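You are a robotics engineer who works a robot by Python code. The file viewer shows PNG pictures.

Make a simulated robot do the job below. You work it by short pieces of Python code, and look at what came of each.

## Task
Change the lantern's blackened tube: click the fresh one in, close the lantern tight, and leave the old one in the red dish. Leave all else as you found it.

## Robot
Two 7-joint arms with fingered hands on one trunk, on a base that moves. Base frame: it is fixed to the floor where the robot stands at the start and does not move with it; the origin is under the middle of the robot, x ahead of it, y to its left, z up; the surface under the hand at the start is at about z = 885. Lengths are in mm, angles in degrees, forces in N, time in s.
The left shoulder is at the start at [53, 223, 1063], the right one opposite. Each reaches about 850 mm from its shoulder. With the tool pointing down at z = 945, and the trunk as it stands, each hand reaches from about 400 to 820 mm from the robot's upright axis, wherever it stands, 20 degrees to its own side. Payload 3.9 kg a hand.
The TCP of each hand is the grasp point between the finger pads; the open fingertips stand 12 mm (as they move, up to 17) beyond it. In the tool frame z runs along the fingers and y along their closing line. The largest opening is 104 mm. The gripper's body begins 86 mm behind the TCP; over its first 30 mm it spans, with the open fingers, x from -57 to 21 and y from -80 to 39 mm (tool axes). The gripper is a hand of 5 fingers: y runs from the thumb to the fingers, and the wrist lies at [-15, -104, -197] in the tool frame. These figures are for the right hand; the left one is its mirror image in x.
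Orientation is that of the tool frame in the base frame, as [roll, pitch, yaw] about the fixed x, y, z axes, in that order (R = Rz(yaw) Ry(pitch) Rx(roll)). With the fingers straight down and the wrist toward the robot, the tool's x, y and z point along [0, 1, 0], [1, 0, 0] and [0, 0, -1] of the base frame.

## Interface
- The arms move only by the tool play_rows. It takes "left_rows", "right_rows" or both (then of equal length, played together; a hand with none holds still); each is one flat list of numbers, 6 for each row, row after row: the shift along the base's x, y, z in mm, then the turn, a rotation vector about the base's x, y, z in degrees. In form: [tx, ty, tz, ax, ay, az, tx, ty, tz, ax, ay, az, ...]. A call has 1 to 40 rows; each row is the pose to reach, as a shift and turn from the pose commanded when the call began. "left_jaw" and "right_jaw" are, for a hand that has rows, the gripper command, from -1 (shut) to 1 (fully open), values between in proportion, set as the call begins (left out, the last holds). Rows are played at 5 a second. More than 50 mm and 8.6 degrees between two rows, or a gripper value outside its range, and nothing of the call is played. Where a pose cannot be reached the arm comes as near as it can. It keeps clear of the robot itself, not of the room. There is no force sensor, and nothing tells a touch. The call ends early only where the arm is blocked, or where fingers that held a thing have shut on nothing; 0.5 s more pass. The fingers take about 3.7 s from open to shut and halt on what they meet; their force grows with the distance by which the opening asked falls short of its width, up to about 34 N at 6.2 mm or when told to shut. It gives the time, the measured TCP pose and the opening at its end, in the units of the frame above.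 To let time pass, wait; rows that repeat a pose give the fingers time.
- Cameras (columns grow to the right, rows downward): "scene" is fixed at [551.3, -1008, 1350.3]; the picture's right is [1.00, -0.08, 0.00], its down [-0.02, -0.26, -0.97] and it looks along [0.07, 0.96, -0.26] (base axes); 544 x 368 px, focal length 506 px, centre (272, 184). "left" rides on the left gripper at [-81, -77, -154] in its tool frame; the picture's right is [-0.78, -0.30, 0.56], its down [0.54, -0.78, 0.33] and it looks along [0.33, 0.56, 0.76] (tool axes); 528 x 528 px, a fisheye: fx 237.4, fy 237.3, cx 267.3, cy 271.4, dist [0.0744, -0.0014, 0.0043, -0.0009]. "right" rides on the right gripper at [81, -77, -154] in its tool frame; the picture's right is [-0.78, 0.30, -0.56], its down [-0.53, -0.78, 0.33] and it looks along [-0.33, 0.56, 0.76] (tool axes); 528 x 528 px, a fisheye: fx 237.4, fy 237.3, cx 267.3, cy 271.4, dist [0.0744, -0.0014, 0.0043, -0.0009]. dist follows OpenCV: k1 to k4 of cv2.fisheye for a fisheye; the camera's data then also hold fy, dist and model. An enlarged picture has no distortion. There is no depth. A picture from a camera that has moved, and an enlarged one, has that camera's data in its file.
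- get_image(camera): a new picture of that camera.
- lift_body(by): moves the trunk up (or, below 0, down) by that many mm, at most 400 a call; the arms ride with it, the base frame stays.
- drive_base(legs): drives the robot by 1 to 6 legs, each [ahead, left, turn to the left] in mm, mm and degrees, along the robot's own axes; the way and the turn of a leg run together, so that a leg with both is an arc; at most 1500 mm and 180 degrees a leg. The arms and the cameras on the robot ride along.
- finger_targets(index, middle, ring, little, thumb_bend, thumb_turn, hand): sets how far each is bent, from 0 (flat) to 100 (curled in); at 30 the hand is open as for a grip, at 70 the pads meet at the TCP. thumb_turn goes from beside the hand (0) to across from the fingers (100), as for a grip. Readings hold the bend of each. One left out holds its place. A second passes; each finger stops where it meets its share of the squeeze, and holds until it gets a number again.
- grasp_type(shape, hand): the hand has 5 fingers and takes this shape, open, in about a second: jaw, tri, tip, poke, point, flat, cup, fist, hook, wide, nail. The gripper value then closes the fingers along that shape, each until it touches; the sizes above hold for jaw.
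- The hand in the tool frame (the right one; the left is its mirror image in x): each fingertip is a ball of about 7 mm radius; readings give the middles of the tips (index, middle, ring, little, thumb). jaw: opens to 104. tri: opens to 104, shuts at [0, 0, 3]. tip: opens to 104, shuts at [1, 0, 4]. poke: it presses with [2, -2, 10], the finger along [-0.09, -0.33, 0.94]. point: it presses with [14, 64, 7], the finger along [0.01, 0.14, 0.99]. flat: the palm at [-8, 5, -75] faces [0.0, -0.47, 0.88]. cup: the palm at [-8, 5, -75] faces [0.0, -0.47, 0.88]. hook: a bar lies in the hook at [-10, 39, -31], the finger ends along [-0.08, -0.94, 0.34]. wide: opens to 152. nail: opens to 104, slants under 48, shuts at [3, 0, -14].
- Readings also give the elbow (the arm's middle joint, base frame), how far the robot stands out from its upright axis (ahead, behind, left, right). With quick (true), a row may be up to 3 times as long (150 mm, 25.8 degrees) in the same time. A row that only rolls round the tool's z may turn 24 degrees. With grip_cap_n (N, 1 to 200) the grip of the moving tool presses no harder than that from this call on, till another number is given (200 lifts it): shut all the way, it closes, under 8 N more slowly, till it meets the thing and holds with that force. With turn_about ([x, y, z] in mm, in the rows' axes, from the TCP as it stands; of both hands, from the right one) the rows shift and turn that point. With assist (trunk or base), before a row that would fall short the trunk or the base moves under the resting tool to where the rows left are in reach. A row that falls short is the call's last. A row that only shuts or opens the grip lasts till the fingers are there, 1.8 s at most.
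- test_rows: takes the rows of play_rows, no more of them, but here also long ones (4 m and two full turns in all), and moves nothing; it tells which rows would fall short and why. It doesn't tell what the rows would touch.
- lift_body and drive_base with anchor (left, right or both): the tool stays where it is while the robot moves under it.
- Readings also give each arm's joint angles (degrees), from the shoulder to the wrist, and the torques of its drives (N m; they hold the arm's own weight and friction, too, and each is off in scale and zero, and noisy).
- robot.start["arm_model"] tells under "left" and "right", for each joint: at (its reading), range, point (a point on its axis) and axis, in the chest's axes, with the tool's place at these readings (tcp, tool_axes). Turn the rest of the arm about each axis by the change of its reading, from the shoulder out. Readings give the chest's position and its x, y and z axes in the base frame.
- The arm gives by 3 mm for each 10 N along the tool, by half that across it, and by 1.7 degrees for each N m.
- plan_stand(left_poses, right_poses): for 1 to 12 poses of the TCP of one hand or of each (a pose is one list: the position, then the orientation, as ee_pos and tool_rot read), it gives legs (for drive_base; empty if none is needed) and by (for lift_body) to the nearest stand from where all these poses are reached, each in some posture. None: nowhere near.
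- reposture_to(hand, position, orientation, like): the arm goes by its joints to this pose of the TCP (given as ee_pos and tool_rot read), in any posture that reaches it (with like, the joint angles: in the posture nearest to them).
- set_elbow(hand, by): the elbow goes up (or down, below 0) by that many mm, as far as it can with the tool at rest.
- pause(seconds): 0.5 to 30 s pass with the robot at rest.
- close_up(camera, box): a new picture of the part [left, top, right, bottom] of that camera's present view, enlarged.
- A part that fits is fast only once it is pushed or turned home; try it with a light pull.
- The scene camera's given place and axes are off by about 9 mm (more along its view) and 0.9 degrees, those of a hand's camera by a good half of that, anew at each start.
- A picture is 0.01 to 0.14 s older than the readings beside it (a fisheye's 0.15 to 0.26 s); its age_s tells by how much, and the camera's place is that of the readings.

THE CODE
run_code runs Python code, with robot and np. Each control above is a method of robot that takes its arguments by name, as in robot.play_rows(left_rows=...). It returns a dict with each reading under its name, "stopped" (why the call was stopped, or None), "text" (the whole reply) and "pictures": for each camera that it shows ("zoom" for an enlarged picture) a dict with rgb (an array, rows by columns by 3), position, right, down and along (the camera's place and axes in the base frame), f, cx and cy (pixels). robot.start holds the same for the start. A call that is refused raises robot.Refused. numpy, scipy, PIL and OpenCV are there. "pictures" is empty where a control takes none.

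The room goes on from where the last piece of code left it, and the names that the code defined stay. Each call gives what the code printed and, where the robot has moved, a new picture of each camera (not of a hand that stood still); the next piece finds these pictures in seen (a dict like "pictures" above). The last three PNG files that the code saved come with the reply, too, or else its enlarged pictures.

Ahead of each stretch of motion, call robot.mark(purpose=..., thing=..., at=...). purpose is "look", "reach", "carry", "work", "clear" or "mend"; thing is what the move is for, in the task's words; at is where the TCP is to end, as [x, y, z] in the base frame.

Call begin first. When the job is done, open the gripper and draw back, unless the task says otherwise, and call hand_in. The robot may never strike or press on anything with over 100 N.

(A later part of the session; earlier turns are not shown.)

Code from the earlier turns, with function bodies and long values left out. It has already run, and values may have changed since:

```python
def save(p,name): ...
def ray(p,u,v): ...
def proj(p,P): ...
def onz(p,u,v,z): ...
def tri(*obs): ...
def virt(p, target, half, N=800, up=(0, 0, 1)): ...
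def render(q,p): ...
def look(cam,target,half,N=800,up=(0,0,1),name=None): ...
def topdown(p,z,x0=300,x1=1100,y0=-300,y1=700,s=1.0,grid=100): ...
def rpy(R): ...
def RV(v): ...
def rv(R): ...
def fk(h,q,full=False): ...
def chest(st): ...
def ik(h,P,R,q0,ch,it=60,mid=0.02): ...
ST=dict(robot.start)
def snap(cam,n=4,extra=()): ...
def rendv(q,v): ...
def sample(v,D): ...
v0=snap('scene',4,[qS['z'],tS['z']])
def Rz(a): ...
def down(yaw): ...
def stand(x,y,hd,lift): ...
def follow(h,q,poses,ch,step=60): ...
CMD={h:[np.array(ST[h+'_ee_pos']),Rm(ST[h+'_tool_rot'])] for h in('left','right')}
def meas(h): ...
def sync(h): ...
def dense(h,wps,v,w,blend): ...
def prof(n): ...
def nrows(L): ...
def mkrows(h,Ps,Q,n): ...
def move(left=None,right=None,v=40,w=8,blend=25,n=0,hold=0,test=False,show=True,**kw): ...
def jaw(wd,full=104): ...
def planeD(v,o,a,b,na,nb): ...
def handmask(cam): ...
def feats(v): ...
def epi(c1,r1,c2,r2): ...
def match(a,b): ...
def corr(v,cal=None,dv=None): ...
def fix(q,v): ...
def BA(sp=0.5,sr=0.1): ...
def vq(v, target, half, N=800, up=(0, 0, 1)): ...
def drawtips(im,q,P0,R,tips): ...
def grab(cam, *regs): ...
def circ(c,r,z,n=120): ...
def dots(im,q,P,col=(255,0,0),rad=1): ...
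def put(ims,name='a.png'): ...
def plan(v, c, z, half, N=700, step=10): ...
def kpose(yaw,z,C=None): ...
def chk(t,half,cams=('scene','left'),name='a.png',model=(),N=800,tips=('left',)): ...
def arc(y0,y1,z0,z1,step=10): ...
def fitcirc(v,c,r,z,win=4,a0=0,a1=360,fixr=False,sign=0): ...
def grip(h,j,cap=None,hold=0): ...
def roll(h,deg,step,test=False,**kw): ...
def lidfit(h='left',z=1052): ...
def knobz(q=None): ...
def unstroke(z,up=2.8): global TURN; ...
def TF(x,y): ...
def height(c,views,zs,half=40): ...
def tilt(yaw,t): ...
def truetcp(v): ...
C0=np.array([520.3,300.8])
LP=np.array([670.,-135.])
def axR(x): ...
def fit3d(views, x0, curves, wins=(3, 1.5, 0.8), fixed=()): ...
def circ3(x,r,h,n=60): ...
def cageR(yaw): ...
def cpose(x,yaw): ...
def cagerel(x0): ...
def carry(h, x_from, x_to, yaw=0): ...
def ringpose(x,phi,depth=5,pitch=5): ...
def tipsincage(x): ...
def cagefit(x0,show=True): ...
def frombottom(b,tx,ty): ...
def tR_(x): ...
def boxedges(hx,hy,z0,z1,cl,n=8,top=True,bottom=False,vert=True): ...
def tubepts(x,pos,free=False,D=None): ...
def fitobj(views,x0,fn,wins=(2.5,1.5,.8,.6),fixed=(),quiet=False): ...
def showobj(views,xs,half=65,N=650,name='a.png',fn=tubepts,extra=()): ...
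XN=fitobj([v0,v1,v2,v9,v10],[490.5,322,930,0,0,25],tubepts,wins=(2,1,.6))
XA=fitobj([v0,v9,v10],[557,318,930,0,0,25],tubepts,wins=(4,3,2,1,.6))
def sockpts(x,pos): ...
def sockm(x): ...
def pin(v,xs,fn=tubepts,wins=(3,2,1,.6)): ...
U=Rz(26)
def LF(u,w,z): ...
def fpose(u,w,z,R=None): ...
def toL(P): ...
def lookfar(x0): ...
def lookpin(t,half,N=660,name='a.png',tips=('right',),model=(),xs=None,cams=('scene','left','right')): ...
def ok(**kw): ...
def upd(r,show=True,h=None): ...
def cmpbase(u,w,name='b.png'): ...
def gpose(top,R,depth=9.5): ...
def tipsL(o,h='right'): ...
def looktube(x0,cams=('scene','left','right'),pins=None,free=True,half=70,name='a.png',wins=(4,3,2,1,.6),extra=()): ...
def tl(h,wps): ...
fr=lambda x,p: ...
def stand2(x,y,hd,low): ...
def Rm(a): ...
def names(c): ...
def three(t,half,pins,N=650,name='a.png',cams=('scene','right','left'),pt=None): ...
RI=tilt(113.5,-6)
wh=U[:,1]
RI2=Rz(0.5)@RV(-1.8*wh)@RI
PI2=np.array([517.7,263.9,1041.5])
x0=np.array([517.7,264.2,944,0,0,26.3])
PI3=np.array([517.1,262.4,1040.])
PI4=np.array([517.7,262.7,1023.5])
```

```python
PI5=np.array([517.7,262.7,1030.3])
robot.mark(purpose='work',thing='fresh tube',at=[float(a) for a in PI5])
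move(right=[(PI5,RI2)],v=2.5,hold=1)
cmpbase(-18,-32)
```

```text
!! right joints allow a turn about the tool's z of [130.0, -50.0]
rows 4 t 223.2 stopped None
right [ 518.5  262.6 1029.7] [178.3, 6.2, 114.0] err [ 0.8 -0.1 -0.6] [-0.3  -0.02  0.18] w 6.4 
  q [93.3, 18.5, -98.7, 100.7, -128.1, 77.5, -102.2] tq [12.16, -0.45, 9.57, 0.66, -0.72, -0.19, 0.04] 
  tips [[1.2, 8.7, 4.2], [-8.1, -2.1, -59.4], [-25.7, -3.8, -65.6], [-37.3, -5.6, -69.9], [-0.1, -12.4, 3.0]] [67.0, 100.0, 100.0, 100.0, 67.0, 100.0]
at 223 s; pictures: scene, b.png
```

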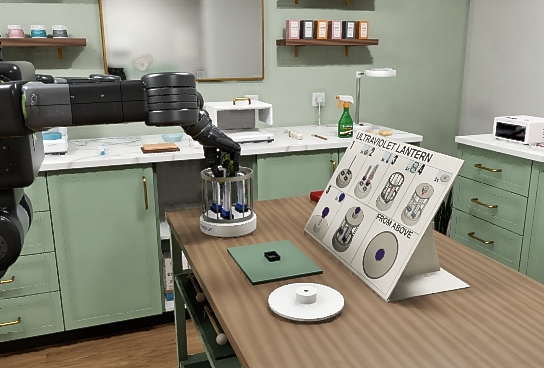

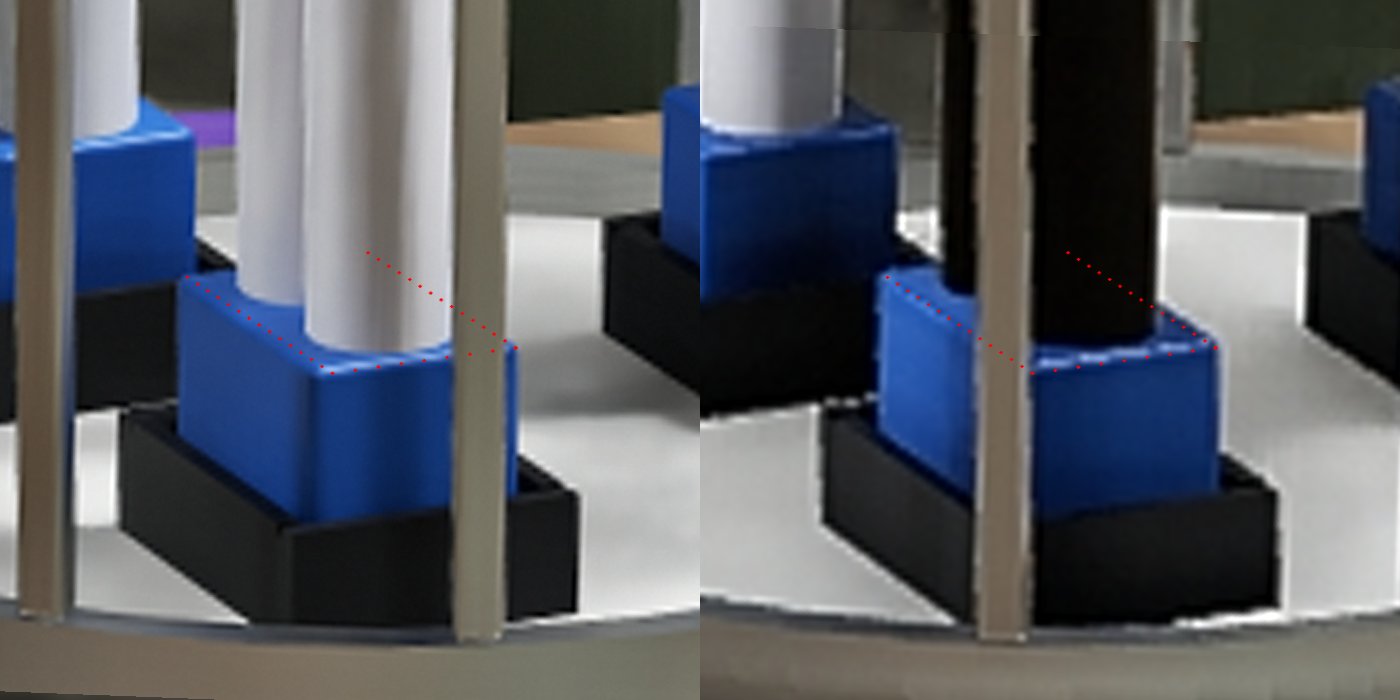

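```python
move(right=[(PI5+[0,0,1.0],RI2)],v=2.5)
cmpbase(-18,-32)
vr=grab('right',(LF(-25,-32,1035),65),(LF(10,15,985),75)); pin(vr,[XN,XA]); tt=truetcp(vr); print(tt[0],toL(tt[0]))
vl=grab('left',(LF(-25,-32,1035),65),(LF(10,15,985),75)); pin(vl,[XN,XA])
vs=grab('scene',(LF(-25,-32,1035),65))
oo=[]
for v_ in (vs,vr,vl):
    q=vq(v_,LF(-35,-32,1045),40,650); im=q['rgb'].copy()
    dots(im,q,np.array([LF(u_,w_,1046.5) for u_ in (-40,-45,-50,-55) for w_ in (-40,-31,-22)]),(255,0,0),2)
    dots(im,q,np.array([LF(64.3*np.cos(a),64.3*np.sin(a),1046.5) for a in np.radians(np.arange(170,270,4))]),(0,255,255),1)
    oo.append(im)
put(oo)
```

```text
!! right joints allow a turn about the tool's z of [130.0, -50.0]
rows 1 t 223.6 stopped None
right [ 518.5  262.5 1029.9] [178.3, 6.2, 114.0] err [ 0.8 -0.2 -1.4] [-0.3  -0.02  0.18] w 6.4 
  q [93.3, 18.5, -98.6, 100.8, -128.0, 77.6, -102.2] tq [12.94, -0.54, 10.69, 0.74, -0.77, -0.14, 0.0] 
  tips [[1.2, 8.7, 4.2], [-8.1, -2.1, -59.4], [-25.7, -3.8, -65.6], [-37.3, -5.6, -69.9], [-0.1, -12.4, 3.0]] [67.0, 100.0, 100.0, 100.0, 66.0, 100.0]
pinned right [-0.21  1.54 -0.52]
[ 518.29  264.04 1029.38] [ -17.92  -32.16 1029.38]
pinned left [-0.04  1.68  1.78]
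at 224 s; pictures: scene, b.png, a.png
```

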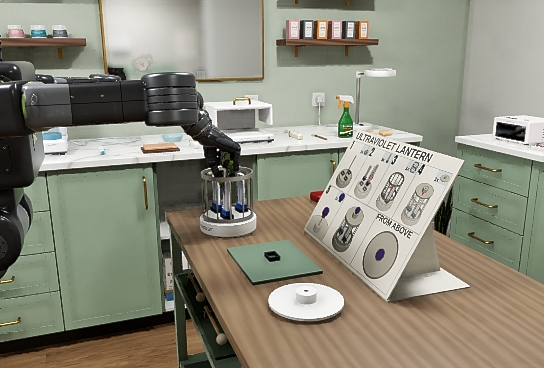

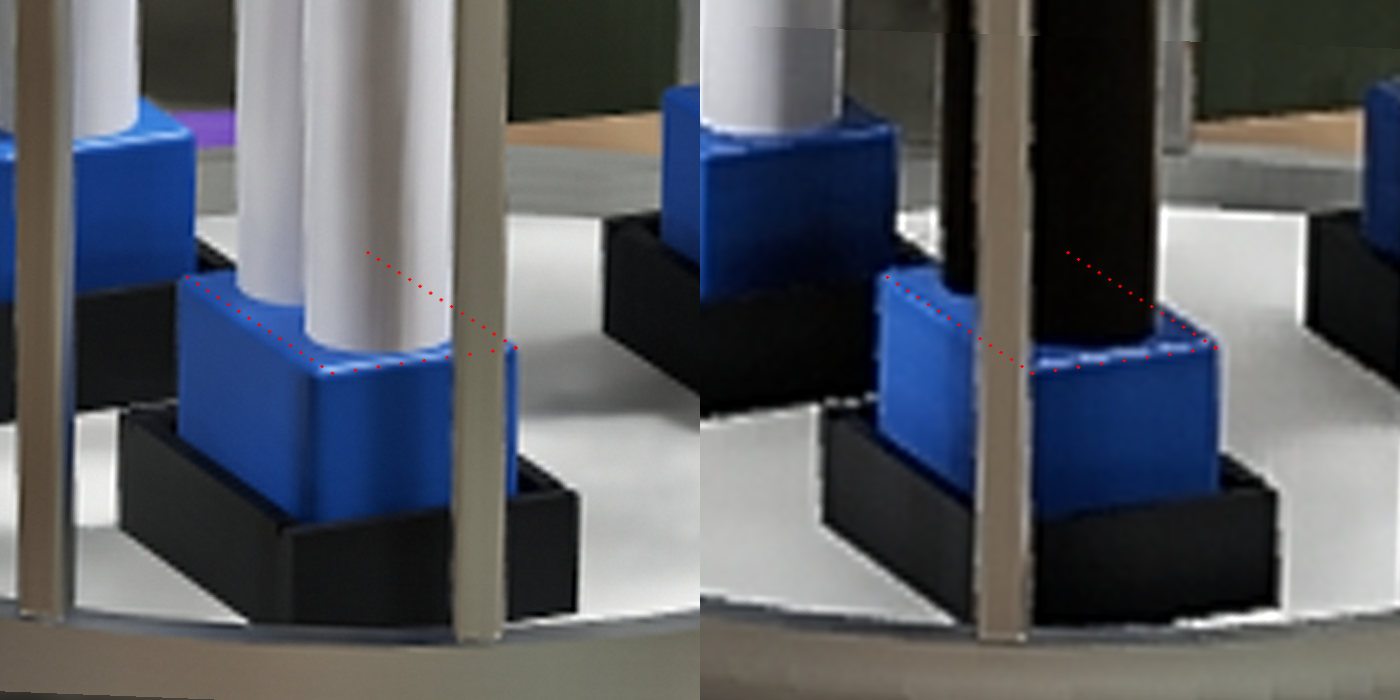

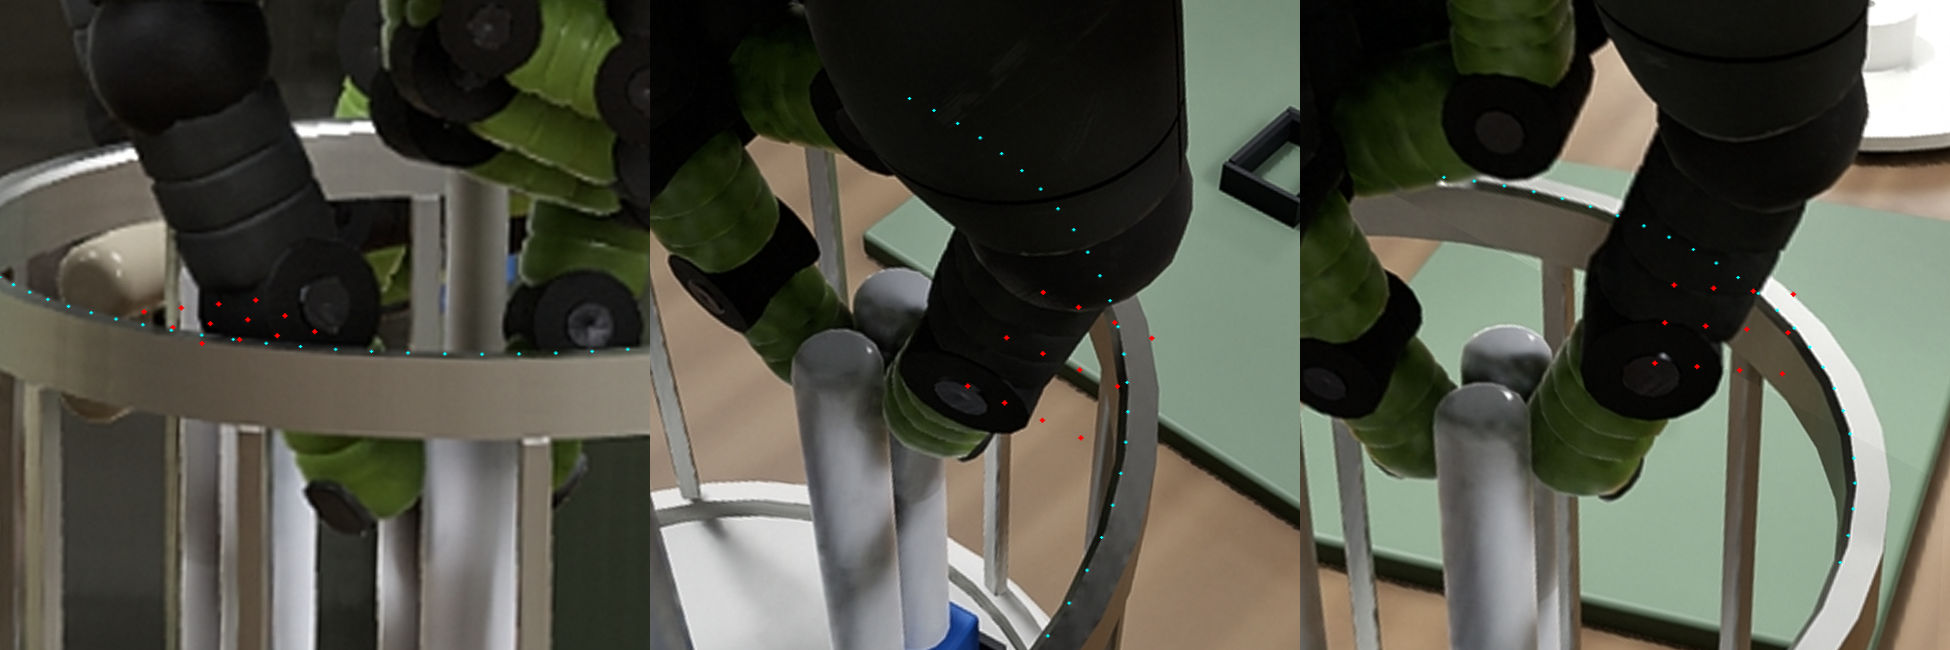

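```python
robot.mark(purpose='clear',thing='fresh tube',at=[517.7,262.7,1110.])
move(right=[(PI5+[0,0,-0.6],RI2)],v=2.5,right_jaw=jaw(10.5),hold=4)
Q3=three(LF(-25,-32,1035),50,[XN,XA],name='a.png',pt=LF(10,15,985))
```

```text
!! right joints allow a turn about the tool's z of [130.0, -50.0]
rows 1 t 224.8 stopped None
right [ 518.2  261.2 1030.2] [178.3, 6.2, 114.0] err [ 0.5 -1.5  0.5] [-0.3  -0.02  0.18] w 11.1 
  q [93.4, 18.7, -98.6, 100.9, -128.0, 77.6, -102.2] tq [11.38, 0.17, 8.4, -0.03, -0.53, 0.07, -0.04] 
  tips [[2.0, 12.6, 4.1], [-8.1, -2.1, -59.4], [-25.7, -3.8, -65.6], [-37.3, -5.6, -69.9], [-0.5, -14.4, 3.0]] [65.0, 100.0, 100.0, 100.0, 65.0, 100.0]
pinned right [0.25 1.03 0.8 ]
pinned left [0.34 1.55 1.53]
at 225 s; pictures: scene, right, a.png
```

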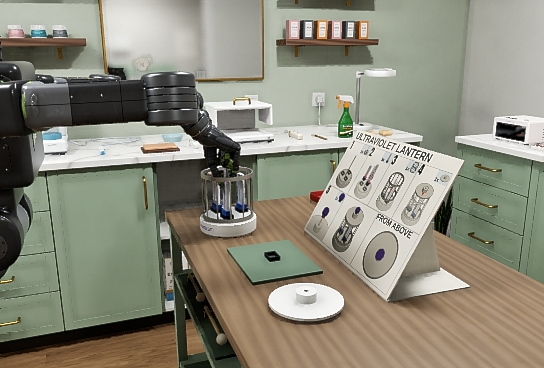

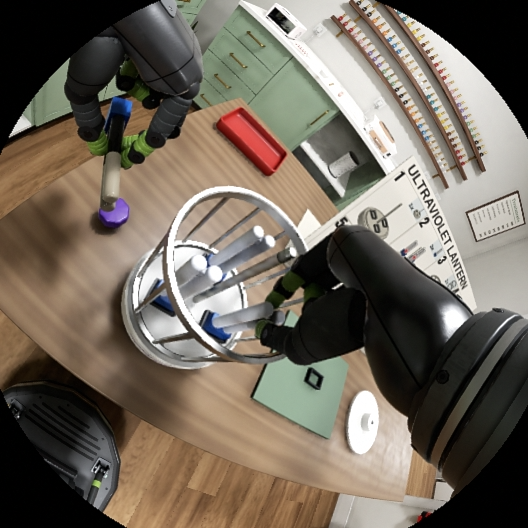

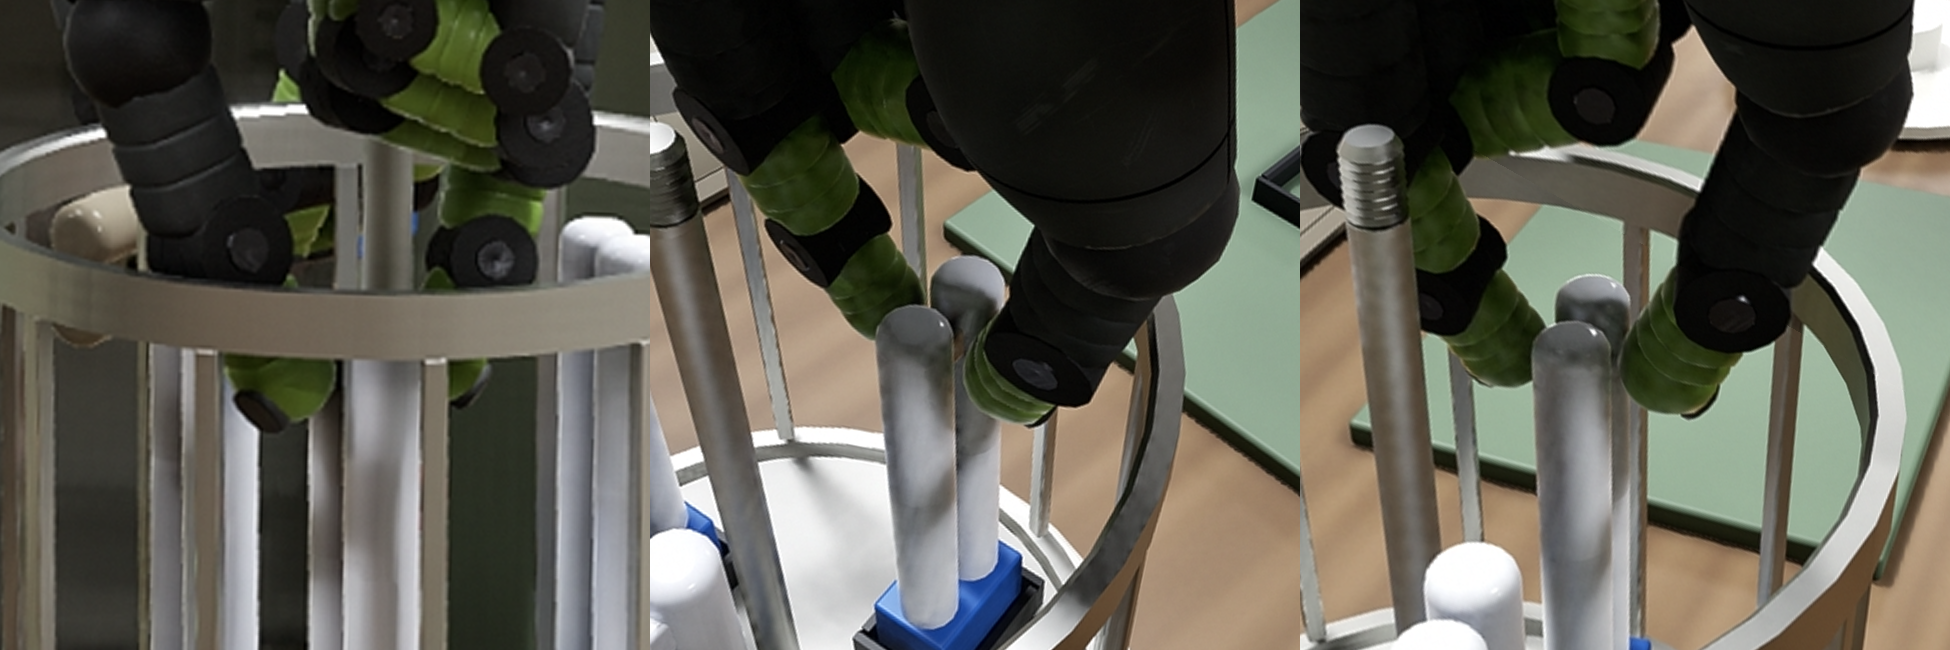

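```python
P_=CMD['right'][0].copy()
move(right=[(P_+[0,0,24],RI2)],v=5)
LP3=np.array([LP[0],LP[1],909.8])
robot.mark(purpose='reach',thing='lantern lid',at=[float(a) for a in LP3])
kw=dict(right=[(P_+[0,-5,60],RI2),(np.array([560,160,1095.]),down(108)),(LP3+[0,0,90],down(100)),(LP3+[0,0,45],down(100))],v=40,right_jaw=jaw(64))
ok(**kw); move(**kw)
upd(robot.grasp_type(shape='tri',hand='right'),h='right')
vs=grab('scene',(LF(0,0,950),75))
oo=[]
for v_ in (vs,v0):
    q=vq(v_,LF(0,0,985),85,950); im=q['rgb'].copy()
    for (u_,w_) in ((-18,-32),(-18,32),(40.3,0)):
        dots(im,q,np.array([LF(u_+a,w_-14,953.2) for a in range(-8,9,2)]+[LF(u_-8,w_+b,953.2) for b in range(-14,15,4)]),(255,0,0),1)
    oo.append(im)
put(oo)
```

```text
!! right joints allow a turn about the tool's z of [130.0, -50.0]
rows 7 t 226.7 stopped None
right [ 519.1  262.2 1054.2] [178.3, 6.2, 114.0] err [ 1.4 -0.5  0.5] [-0.3  -0.02  0.18] w 9.6 
  q [95.5, 18.8, -97.0, 100.9, -125.3, 78.7, -103.7] tq [11.33, -0.37, 8.45, -0.2, -0.62, 0.01, -0.03] 
  tips [[2.0, 12.6, 4.1], [-8.8, -4.1, -49.2], [-25.0, -5.7, -57.5], [-36.9, -7.9, -64.4], [1.3, -12.2, 3.1]] [65.0, 95.0, 96.0, 98.0, 65.0, 100.0]
15 rows: every row is in reach
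right fingertips at the last pose, as now bent (base frame): [[682.0, -132.0, 950.0], [667.0, -145.0, 1003.0], [669.0, -160.0, 1012.0], [669.0, -173.0, 1018.0], [657.0, -136.0, 951.0]]
  !! right joints allow a turn about the tool's z of [140.0, -10.0]
rows 15 t 230.8 stopped None
right [ 666.7 -136.9  953.8] [-179.7, 0.3, 100.3] err [-3.3 -1.9 -1. ] [-0.35  0.24  0.3 ] w 61.9 
  q [83.5, 66.6, -98.7, 87.1, -114.2, 43.3, -142.8] tq [9.48, 1.05, 8.92, 0.64, -0.26, -0.31, 0.01] 
  tips [[-0.1, 39.7, 4.0], [-9.2, -3.5, -47.3], [-25.2, -6.7, -55.1], [-36.2, -8.1, -62.5], [0.3, -39.8, 2.9]] [45.0, 93.0, 95.0, 96.0, 47.0, 100.0]
t 231.7 stopped None
right [666.9, -136.9, 954.0] [-179.7, 0.3, 100.3] w 98.6 q [83.5, 66.6, -98.7, 87.0, -114.2, 43.3, -142.9] tq [8.99, 1.28, 8.78, 0.52, -0.23, -0.4, -0.01]
at 232 s; pictures: scene, right, a.png
```

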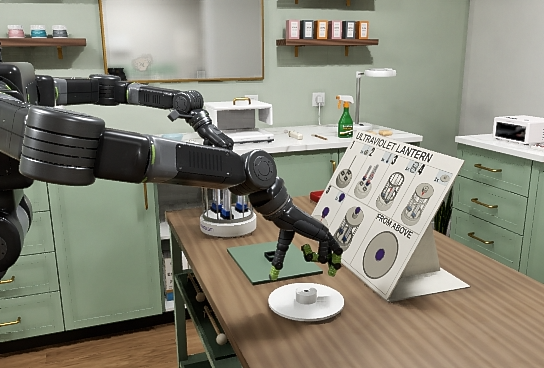

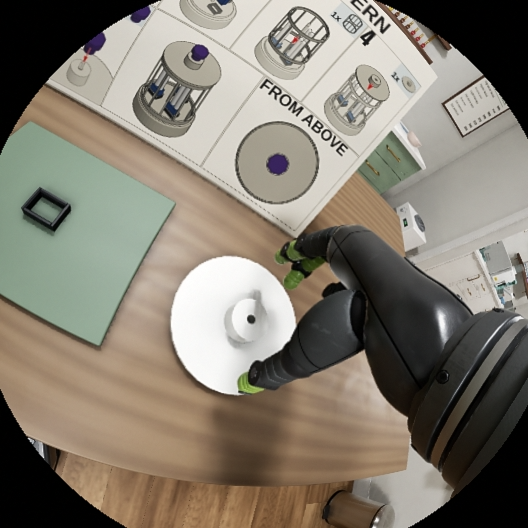

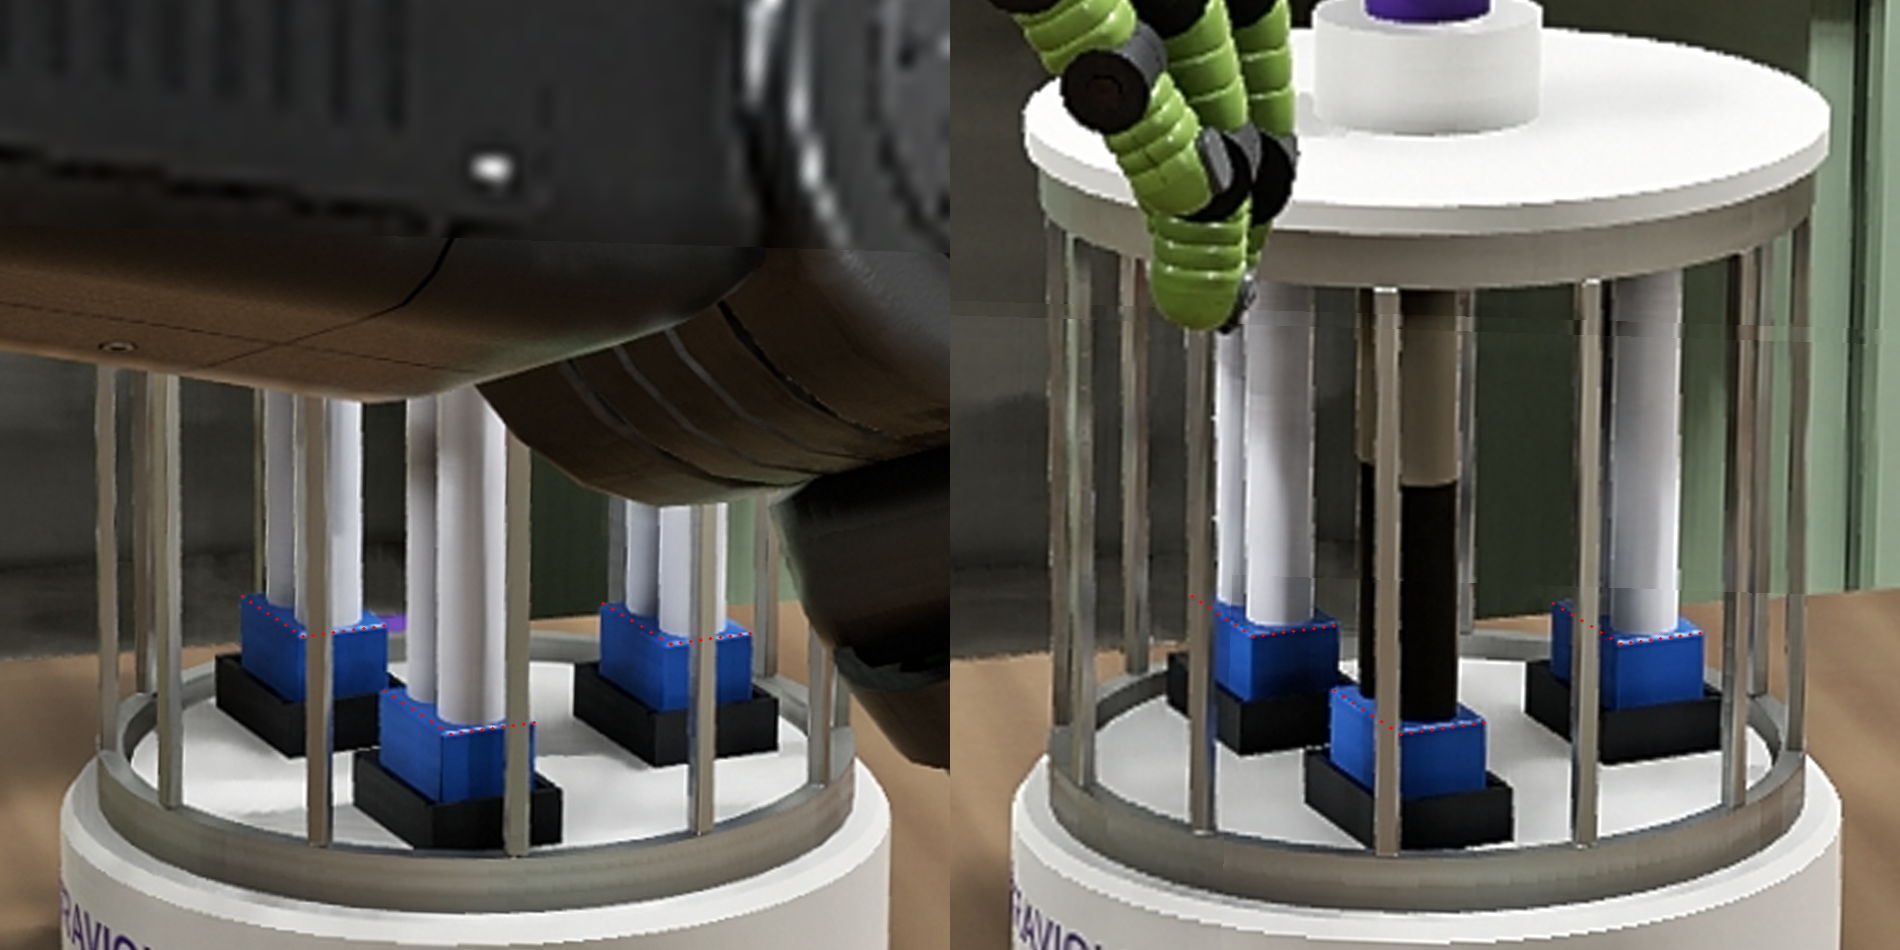

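```python
cmpbase(-18,-32)
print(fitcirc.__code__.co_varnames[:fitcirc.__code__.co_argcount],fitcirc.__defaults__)
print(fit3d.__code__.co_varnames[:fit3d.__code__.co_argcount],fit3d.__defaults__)
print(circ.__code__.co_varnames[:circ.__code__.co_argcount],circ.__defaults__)
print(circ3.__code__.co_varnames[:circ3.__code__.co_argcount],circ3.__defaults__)
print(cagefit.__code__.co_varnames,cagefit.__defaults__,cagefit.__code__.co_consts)
vr=grab('right',(np.array([LP[0],LP[1],900.]),95)); vs=grab('scene',(np.array([LP[0],LP[1],915.]),85))
oo=[]
for v_ in (vs,vr):
    q=vq(v_,np.array([LP[0],LP[1],915.]),85,900); im=q['rgb'].copy()
    for r__,z_ in ((70.9,897.4),(20,915.4),(4.65,915.4)):
        a=np.radians(np.arange(0,360,6 if r__>10 else 30)); dots(im,q,np.c_[LP[0]+r__*np.cos(a),LP[1]+r__*np.sin(a),0*a+z_],(255,0,0),1)
    drawtips(im,q,*meas('right'),np.array(ST['right_fingertips']))
    oo.append(im)
put(oo)
```

```text
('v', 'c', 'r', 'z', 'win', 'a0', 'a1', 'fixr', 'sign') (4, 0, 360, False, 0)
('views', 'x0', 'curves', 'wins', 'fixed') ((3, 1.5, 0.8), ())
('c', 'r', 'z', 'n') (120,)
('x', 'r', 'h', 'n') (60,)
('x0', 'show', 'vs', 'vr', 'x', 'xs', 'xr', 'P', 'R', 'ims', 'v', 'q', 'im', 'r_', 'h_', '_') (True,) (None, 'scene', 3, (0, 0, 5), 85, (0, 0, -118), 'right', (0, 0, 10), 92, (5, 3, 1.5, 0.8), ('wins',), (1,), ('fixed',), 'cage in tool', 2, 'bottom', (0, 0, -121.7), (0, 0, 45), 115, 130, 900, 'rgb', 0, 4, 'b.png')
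at 232 s; pictures: b.png, a.png
```

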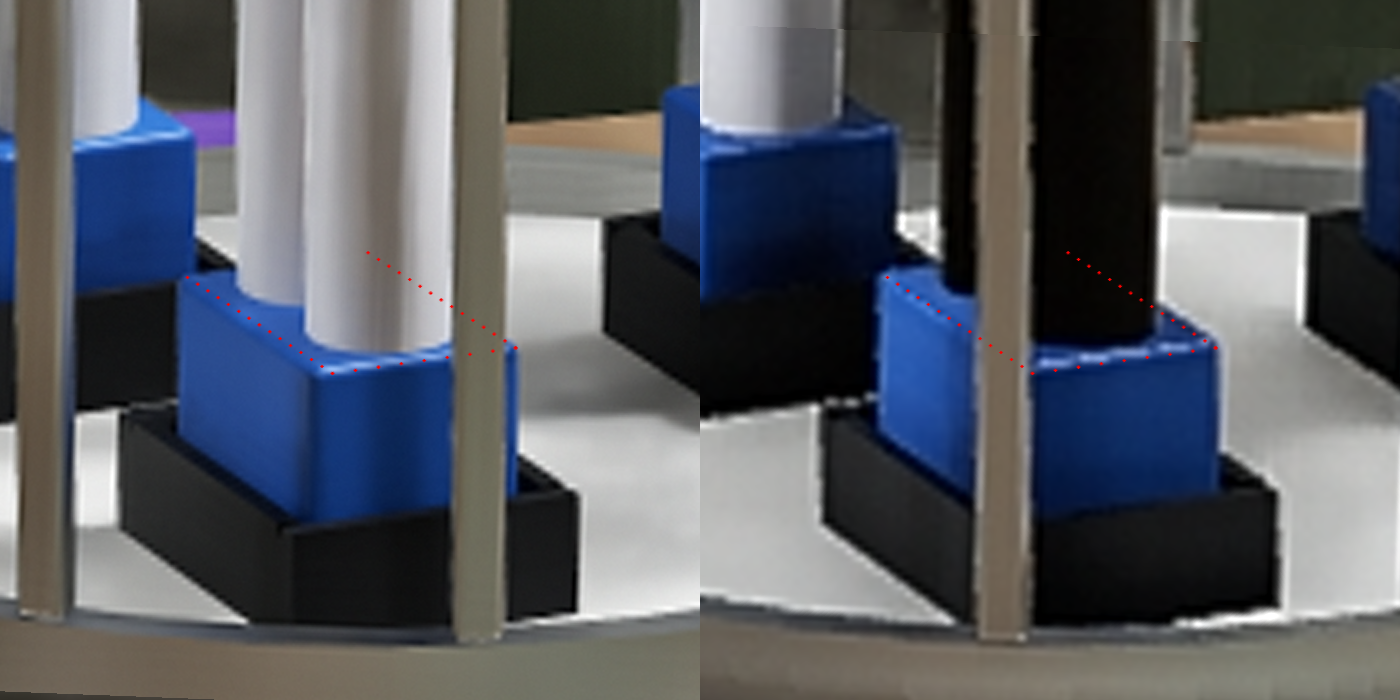

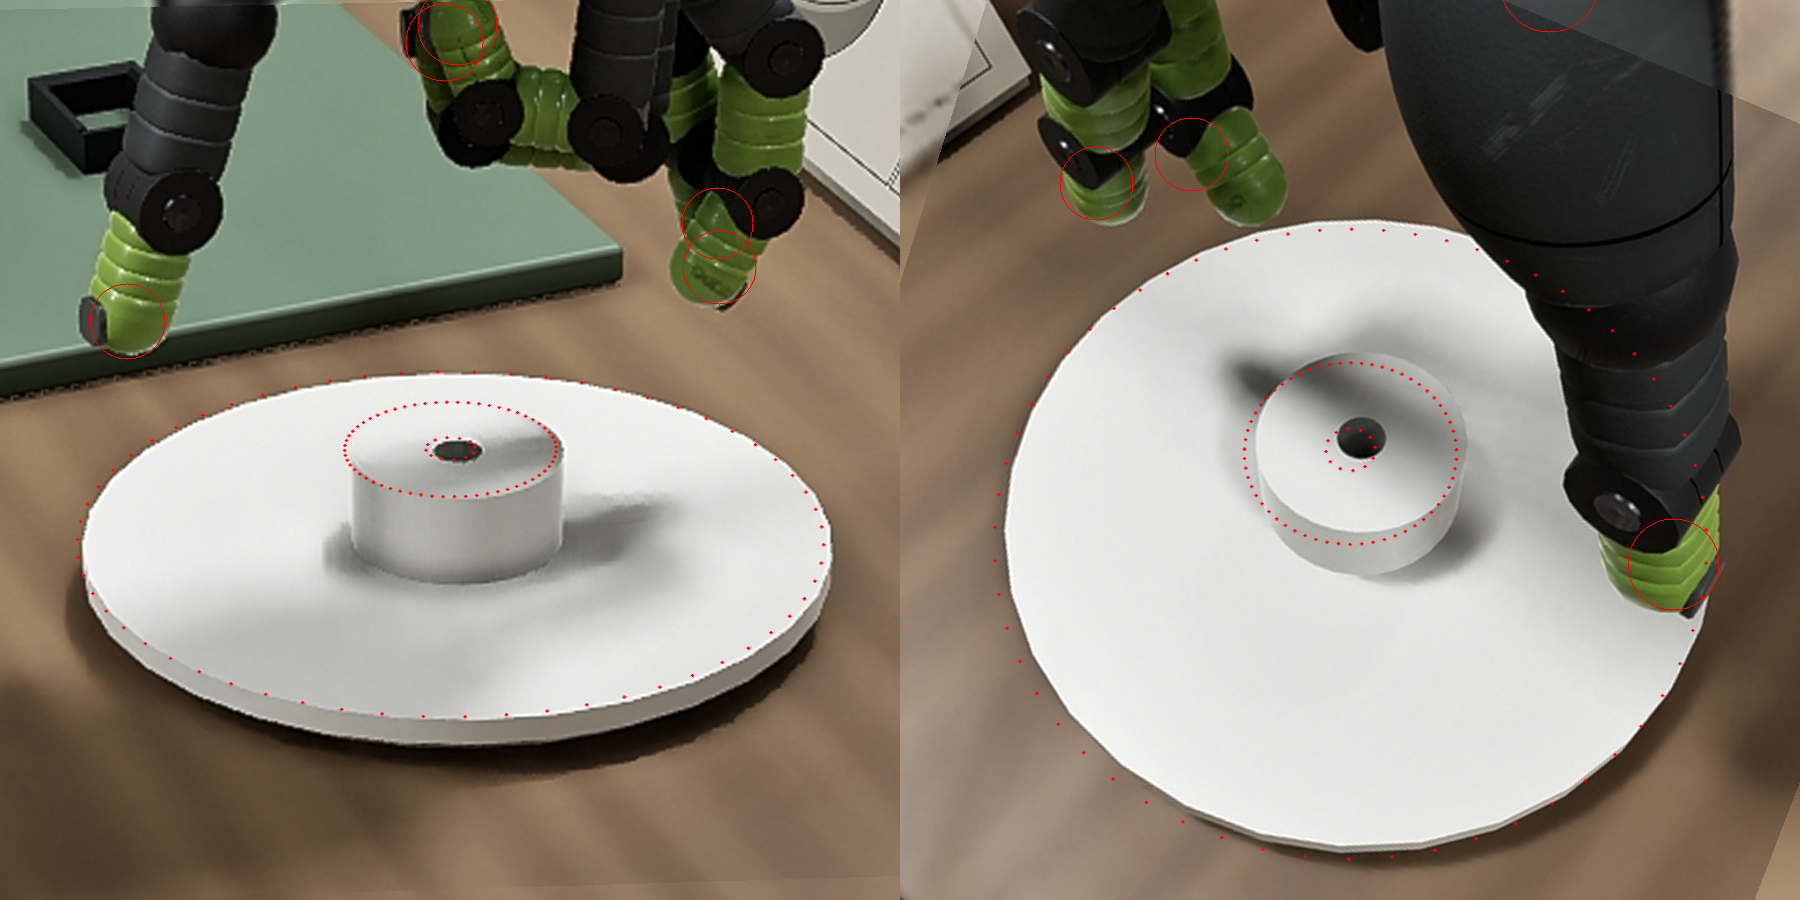

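```python
LP3=np.array([670.8,-136.3,909.8])
robot.mark(purpose='reach',thing='lantern lid',at=[float(a) for a in LP3])
move(right=[(LP3,down(100))],v=9,right_jaw=jaw(60))
def lidview(c,ztop,cams=('scene','right'),half=85,N=900,tips=True,name='a.png'):
    oo=[];V=[]
    for c_ in cams:
        v_=grab(c_,(np.array([c[0],c[1],ztop+8.]),half*1.1)); V.append(v_)
        q=vq(v_,np.array([c[0],c[1],ztop+15.]),half,N); im=q['rgb'].copy()
        for r__,z_ in ((70.9,ztop),(20,ztop+18),(4.65,ztop+18)):
            a=np.radians(np.arange(0,360,6 if r__>10 else 30)); dots(im,q,np.c_[c[0]+r__*np.cos(a),c[1]+r__*np.sin(a),0*a+z_],(255,0,0),1)
        if tips: drawtips(im,q,*meas('right'),np.array(ST['right_fingertips']))
        oo.append(im)
    put(oo,name); return V
V_=lidview(meas('right')[0],897.4)
```

```text
!! right joints allow a turn about the tool's z of [130.0, -10.0]
rows 7 t 233.5 stopped None
right [ 669.8 -136.9  907.7] [-179.7, 0.3, 100.4] err [-1.  -0.6 -2.1] [-0.35  0.24  0.4 ] w 58.7 
  q [78.4, 63.7, -99.5, 82.6, -116.8, 37.6, -141.0] tq [9.44, 3.08, 8.35, 0.75, -0.24, -0.26, 0.0] 
  tips [[8.6, 37.5, 3.9], [-9.5, 37.5, 3.4], [-25.2, -6.7, -55.1], [-36.2, -8.1, -62.5], [-0.4, -37.8, 3.5]] [47.0, 47.0, 95.0, 96.0, 47.0, 100.0]
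at 234 s; pictures: scene, right, a.png
```

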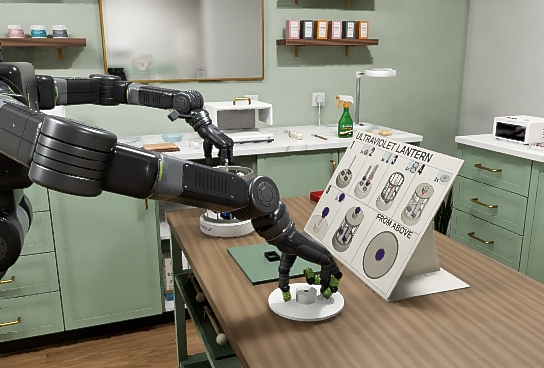

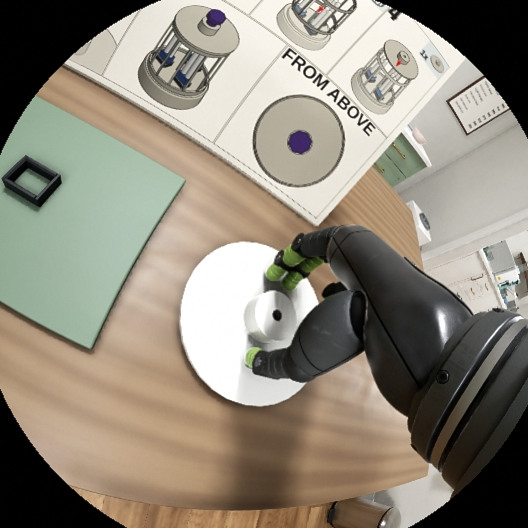

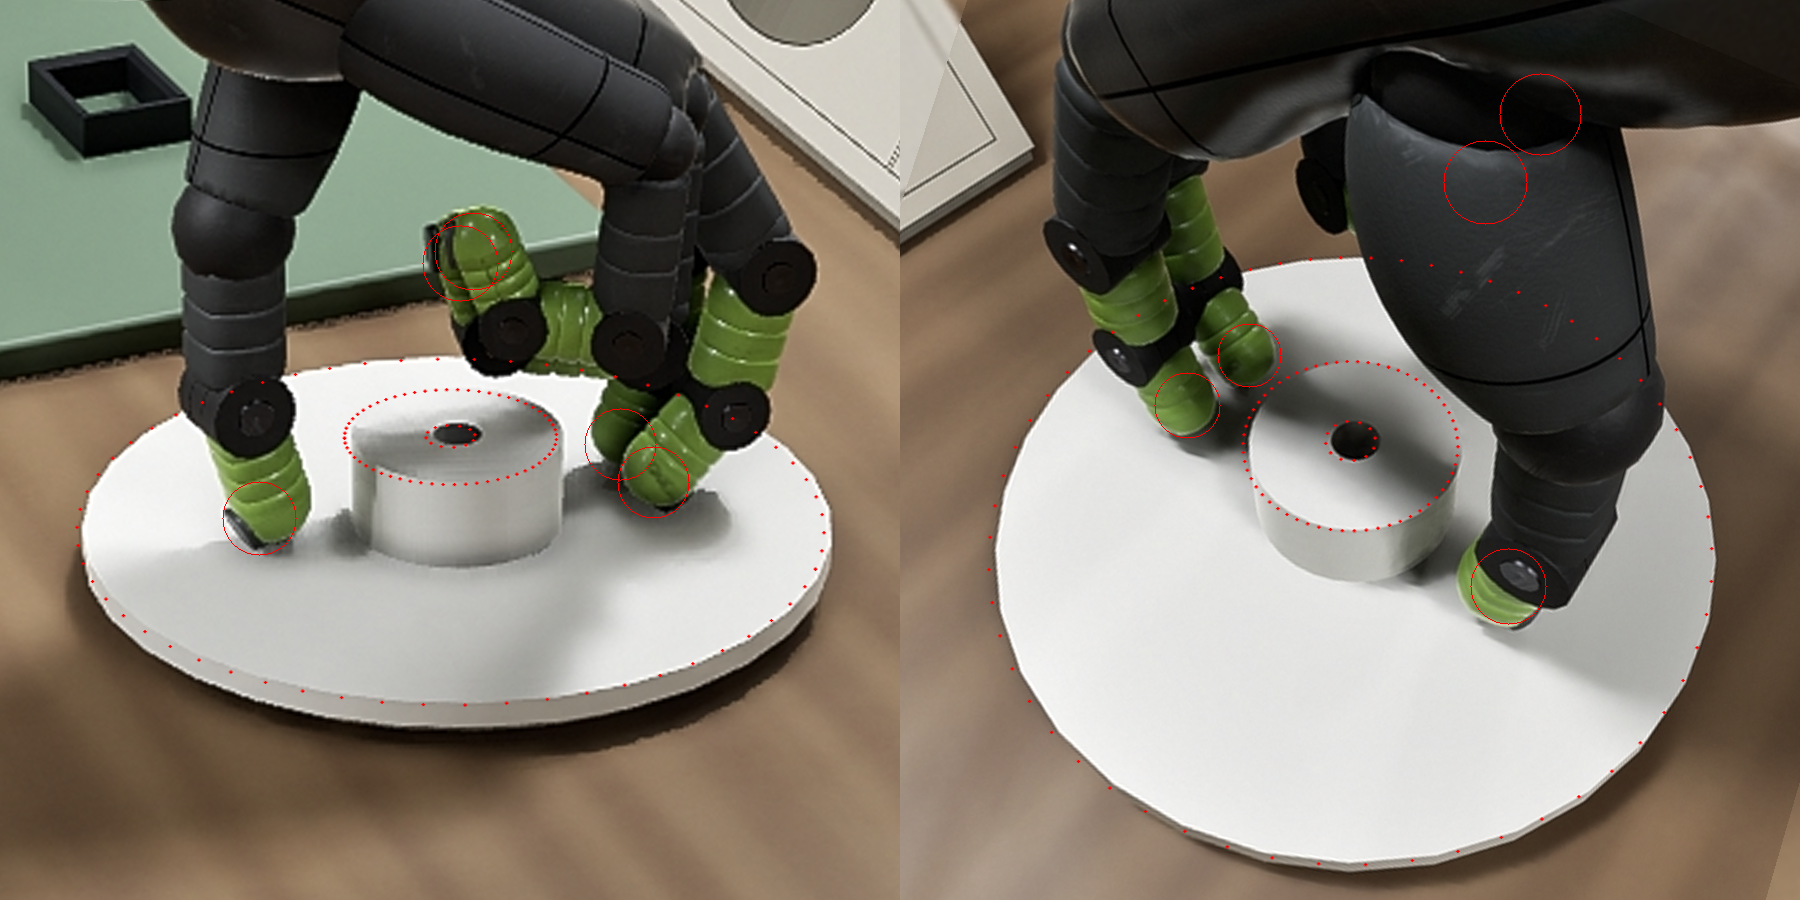

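```python
LP4=LP3+[-0.3,0,0.9]
move(right=[(LP4,down(100))],right_jaw=-1,grip_cap_n=20,hold=6)
robot.mark(purpose='carry',thing='lantern lid',at=[519.9,299.8,1065.5])
move(right=[(LP4+[-8,12,60],down(100))],v=14)
V_=lidview(meas('right')[0],897.4+60)
```

```text
!! right joints allow a turn about the tool's z of [130.0, -10.0]
rows 1 t 236.4 stopped None
right [ 671.6 -136.4  909.2] [-179.7, 0.3, 100.3] err [ 1.1 -0.1 -1.5] [-0.35  0.24  0.3 ] w 31.6 
  q [78.5, 63.9, -99.5, 82.9, -117.0, 37.9, -140.8] tq [9.4, 2.48, 8.48, 0.54, -0.18, -0.39, -0.01] 
  tips [[7.9, 20.8, 2.7], [-9.1, 22.8, 4.2], [-24.8, -5.3, -65.0], [-37.3, -5.6, -69.8], [0.3, -24.2, 3.6]] [60.0, 58.0, 100.0, 100.0, 57.0, 100.0]
  !! right joints allow a turn about the tool's z of [140.0, -10.0]
rows 6 t 238.1 stopped None
right [ 663.6 -123.8  971.2] [-179.7, 0.3, 100.3] err [1.1 0.5 0.5] [-0.35  0.24  0.3 ] w 29.7 
  q [85.3, 66.5, -98.3, 89.5, -114.9, 46.2, -141.0] tq [9.67, 0.38, 9.47, 0.19, -0.25, -0.44, -0.02] 
  tips [[8.9, 19.3, 4.1], [-7.9, 23.2, 3.8], [-25.1, -3.5, -65.1], [-37.3, -6.0, -71.3], [0.0, -25.0, 2.8]] [60.0, 58.0, 100.0, 100.0, 56.0, 100.0]
at 238 s; pictures: scene, right, a.png
```

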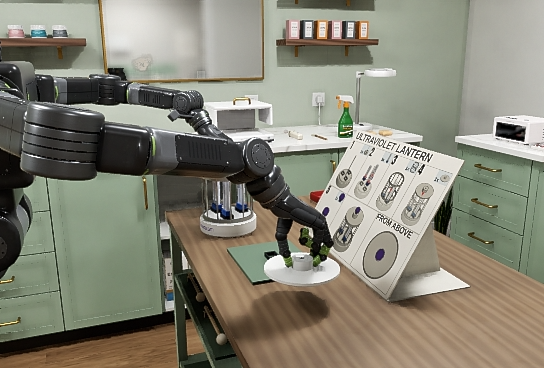

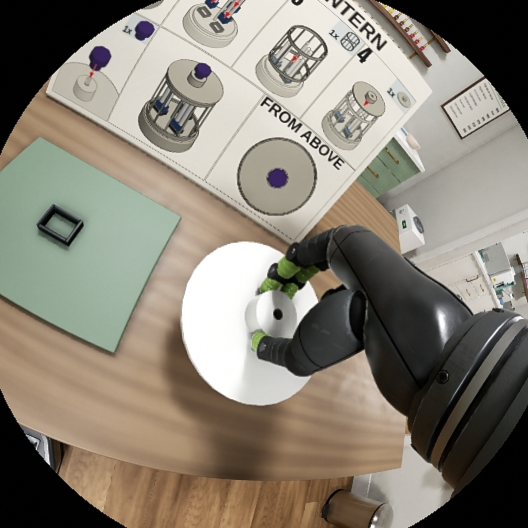

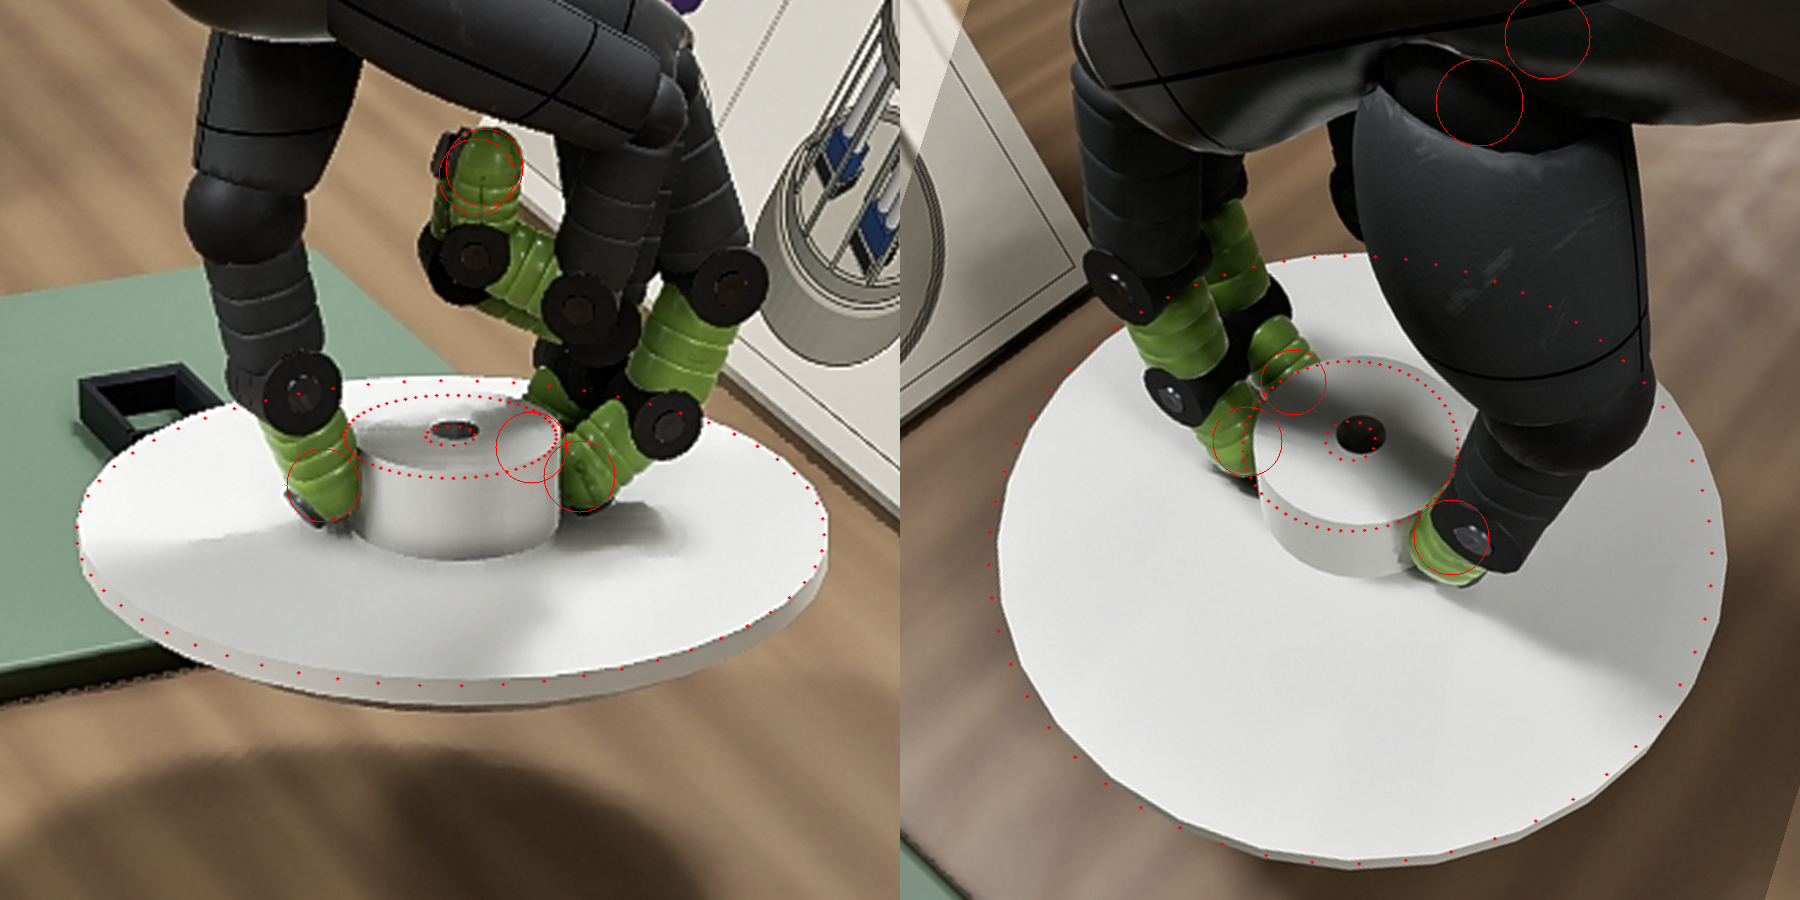

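```python
XFS=np.array([517.7,264.15,931.2,0,0,26.0])
vl=grab('left',(LF(0,0,1050),85),(LF(10,15,985),75)); pin(vl,[XN,XA,XFS]); vlrod=vl
q=vq(vl,LF(0,0,1030),90,900); im=q['rgb'].copy()
def cpts(c,r,z,st=5): 
    a=np.radians(np.arange(0,360,st)); return np.c_[c[0]+r*np.cos(a),c[1]+r*np.sin(a),0*a+z]
for r__,z_,st in ((64.3,1046.5,5),(68.4,1046.5,5),(4,1080,30),(4,1000,30)): dots(im,q,cpts(C0,r__,z_,st),(255,0,0),1)
q2=vq(vl,LF(0,0,1072),16,900); im2=q2['rgb'].copy()
for z_ in (1081,1070,1060): dots(im2,q2,cpts(C0,4,z_,15),(255,0,0),2)
put([im,im2],'b.png')
PL=np.array([519.9,299.8,1112.])
kw=dict(right=[(np.array([600,40,1095.]),down(112)),(np.array([545,200,1122.]),down(124)),(PL+[0,0,7],down(128)),(PL,down(128))],v=26,blend=20)
ok(**kw); move(**kw)
V_=lidview(C0,1099.5,cams=('scene','left','right'),N=650,tips=False)
```

```text
pinned left [-1.45  0.95  0.55]
21 rows: every row is in reach
right fingertips at the last pose, as now bent (base frame): [[530.0, 319.0, 1107.0], [543.0, 308.0, 1107.0], [532.0, 278.0, 1176.0], [538.0, 267.0, 1182.0], [501.0, 285.0, 1108.0]]
  !! right joints allow a turn about the tool's z of [120.0, -30.0]
rows 21 t 243.5 stopped None
right [ 520.2  302.4 1110.8] [-179.7, 0.1, 128.1] err [ 0.3  2.6 -1.2] [-0.26  0.17  0.1 ] w 29.9 
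  q [99.1, 18.5, -91.3, 93.5, -111.9, 69.0, -123.0] tq [12.04, 0.72, 9.29, -0.42, -0.53, -0.33, -0.02] 
  tips [[8.9, 19.3, 4.1], [-7.9, 23.2, 3.8], [-25.1, -3.5, -65.1], [-37.3, -6.0, -71.3], [1.0, -25.0, 2.6]] [60.0, 58.0, 100.0, 100.0, 56.0, 100.0]
at 243 s; pictures: scene, right, b.png, a.png
```

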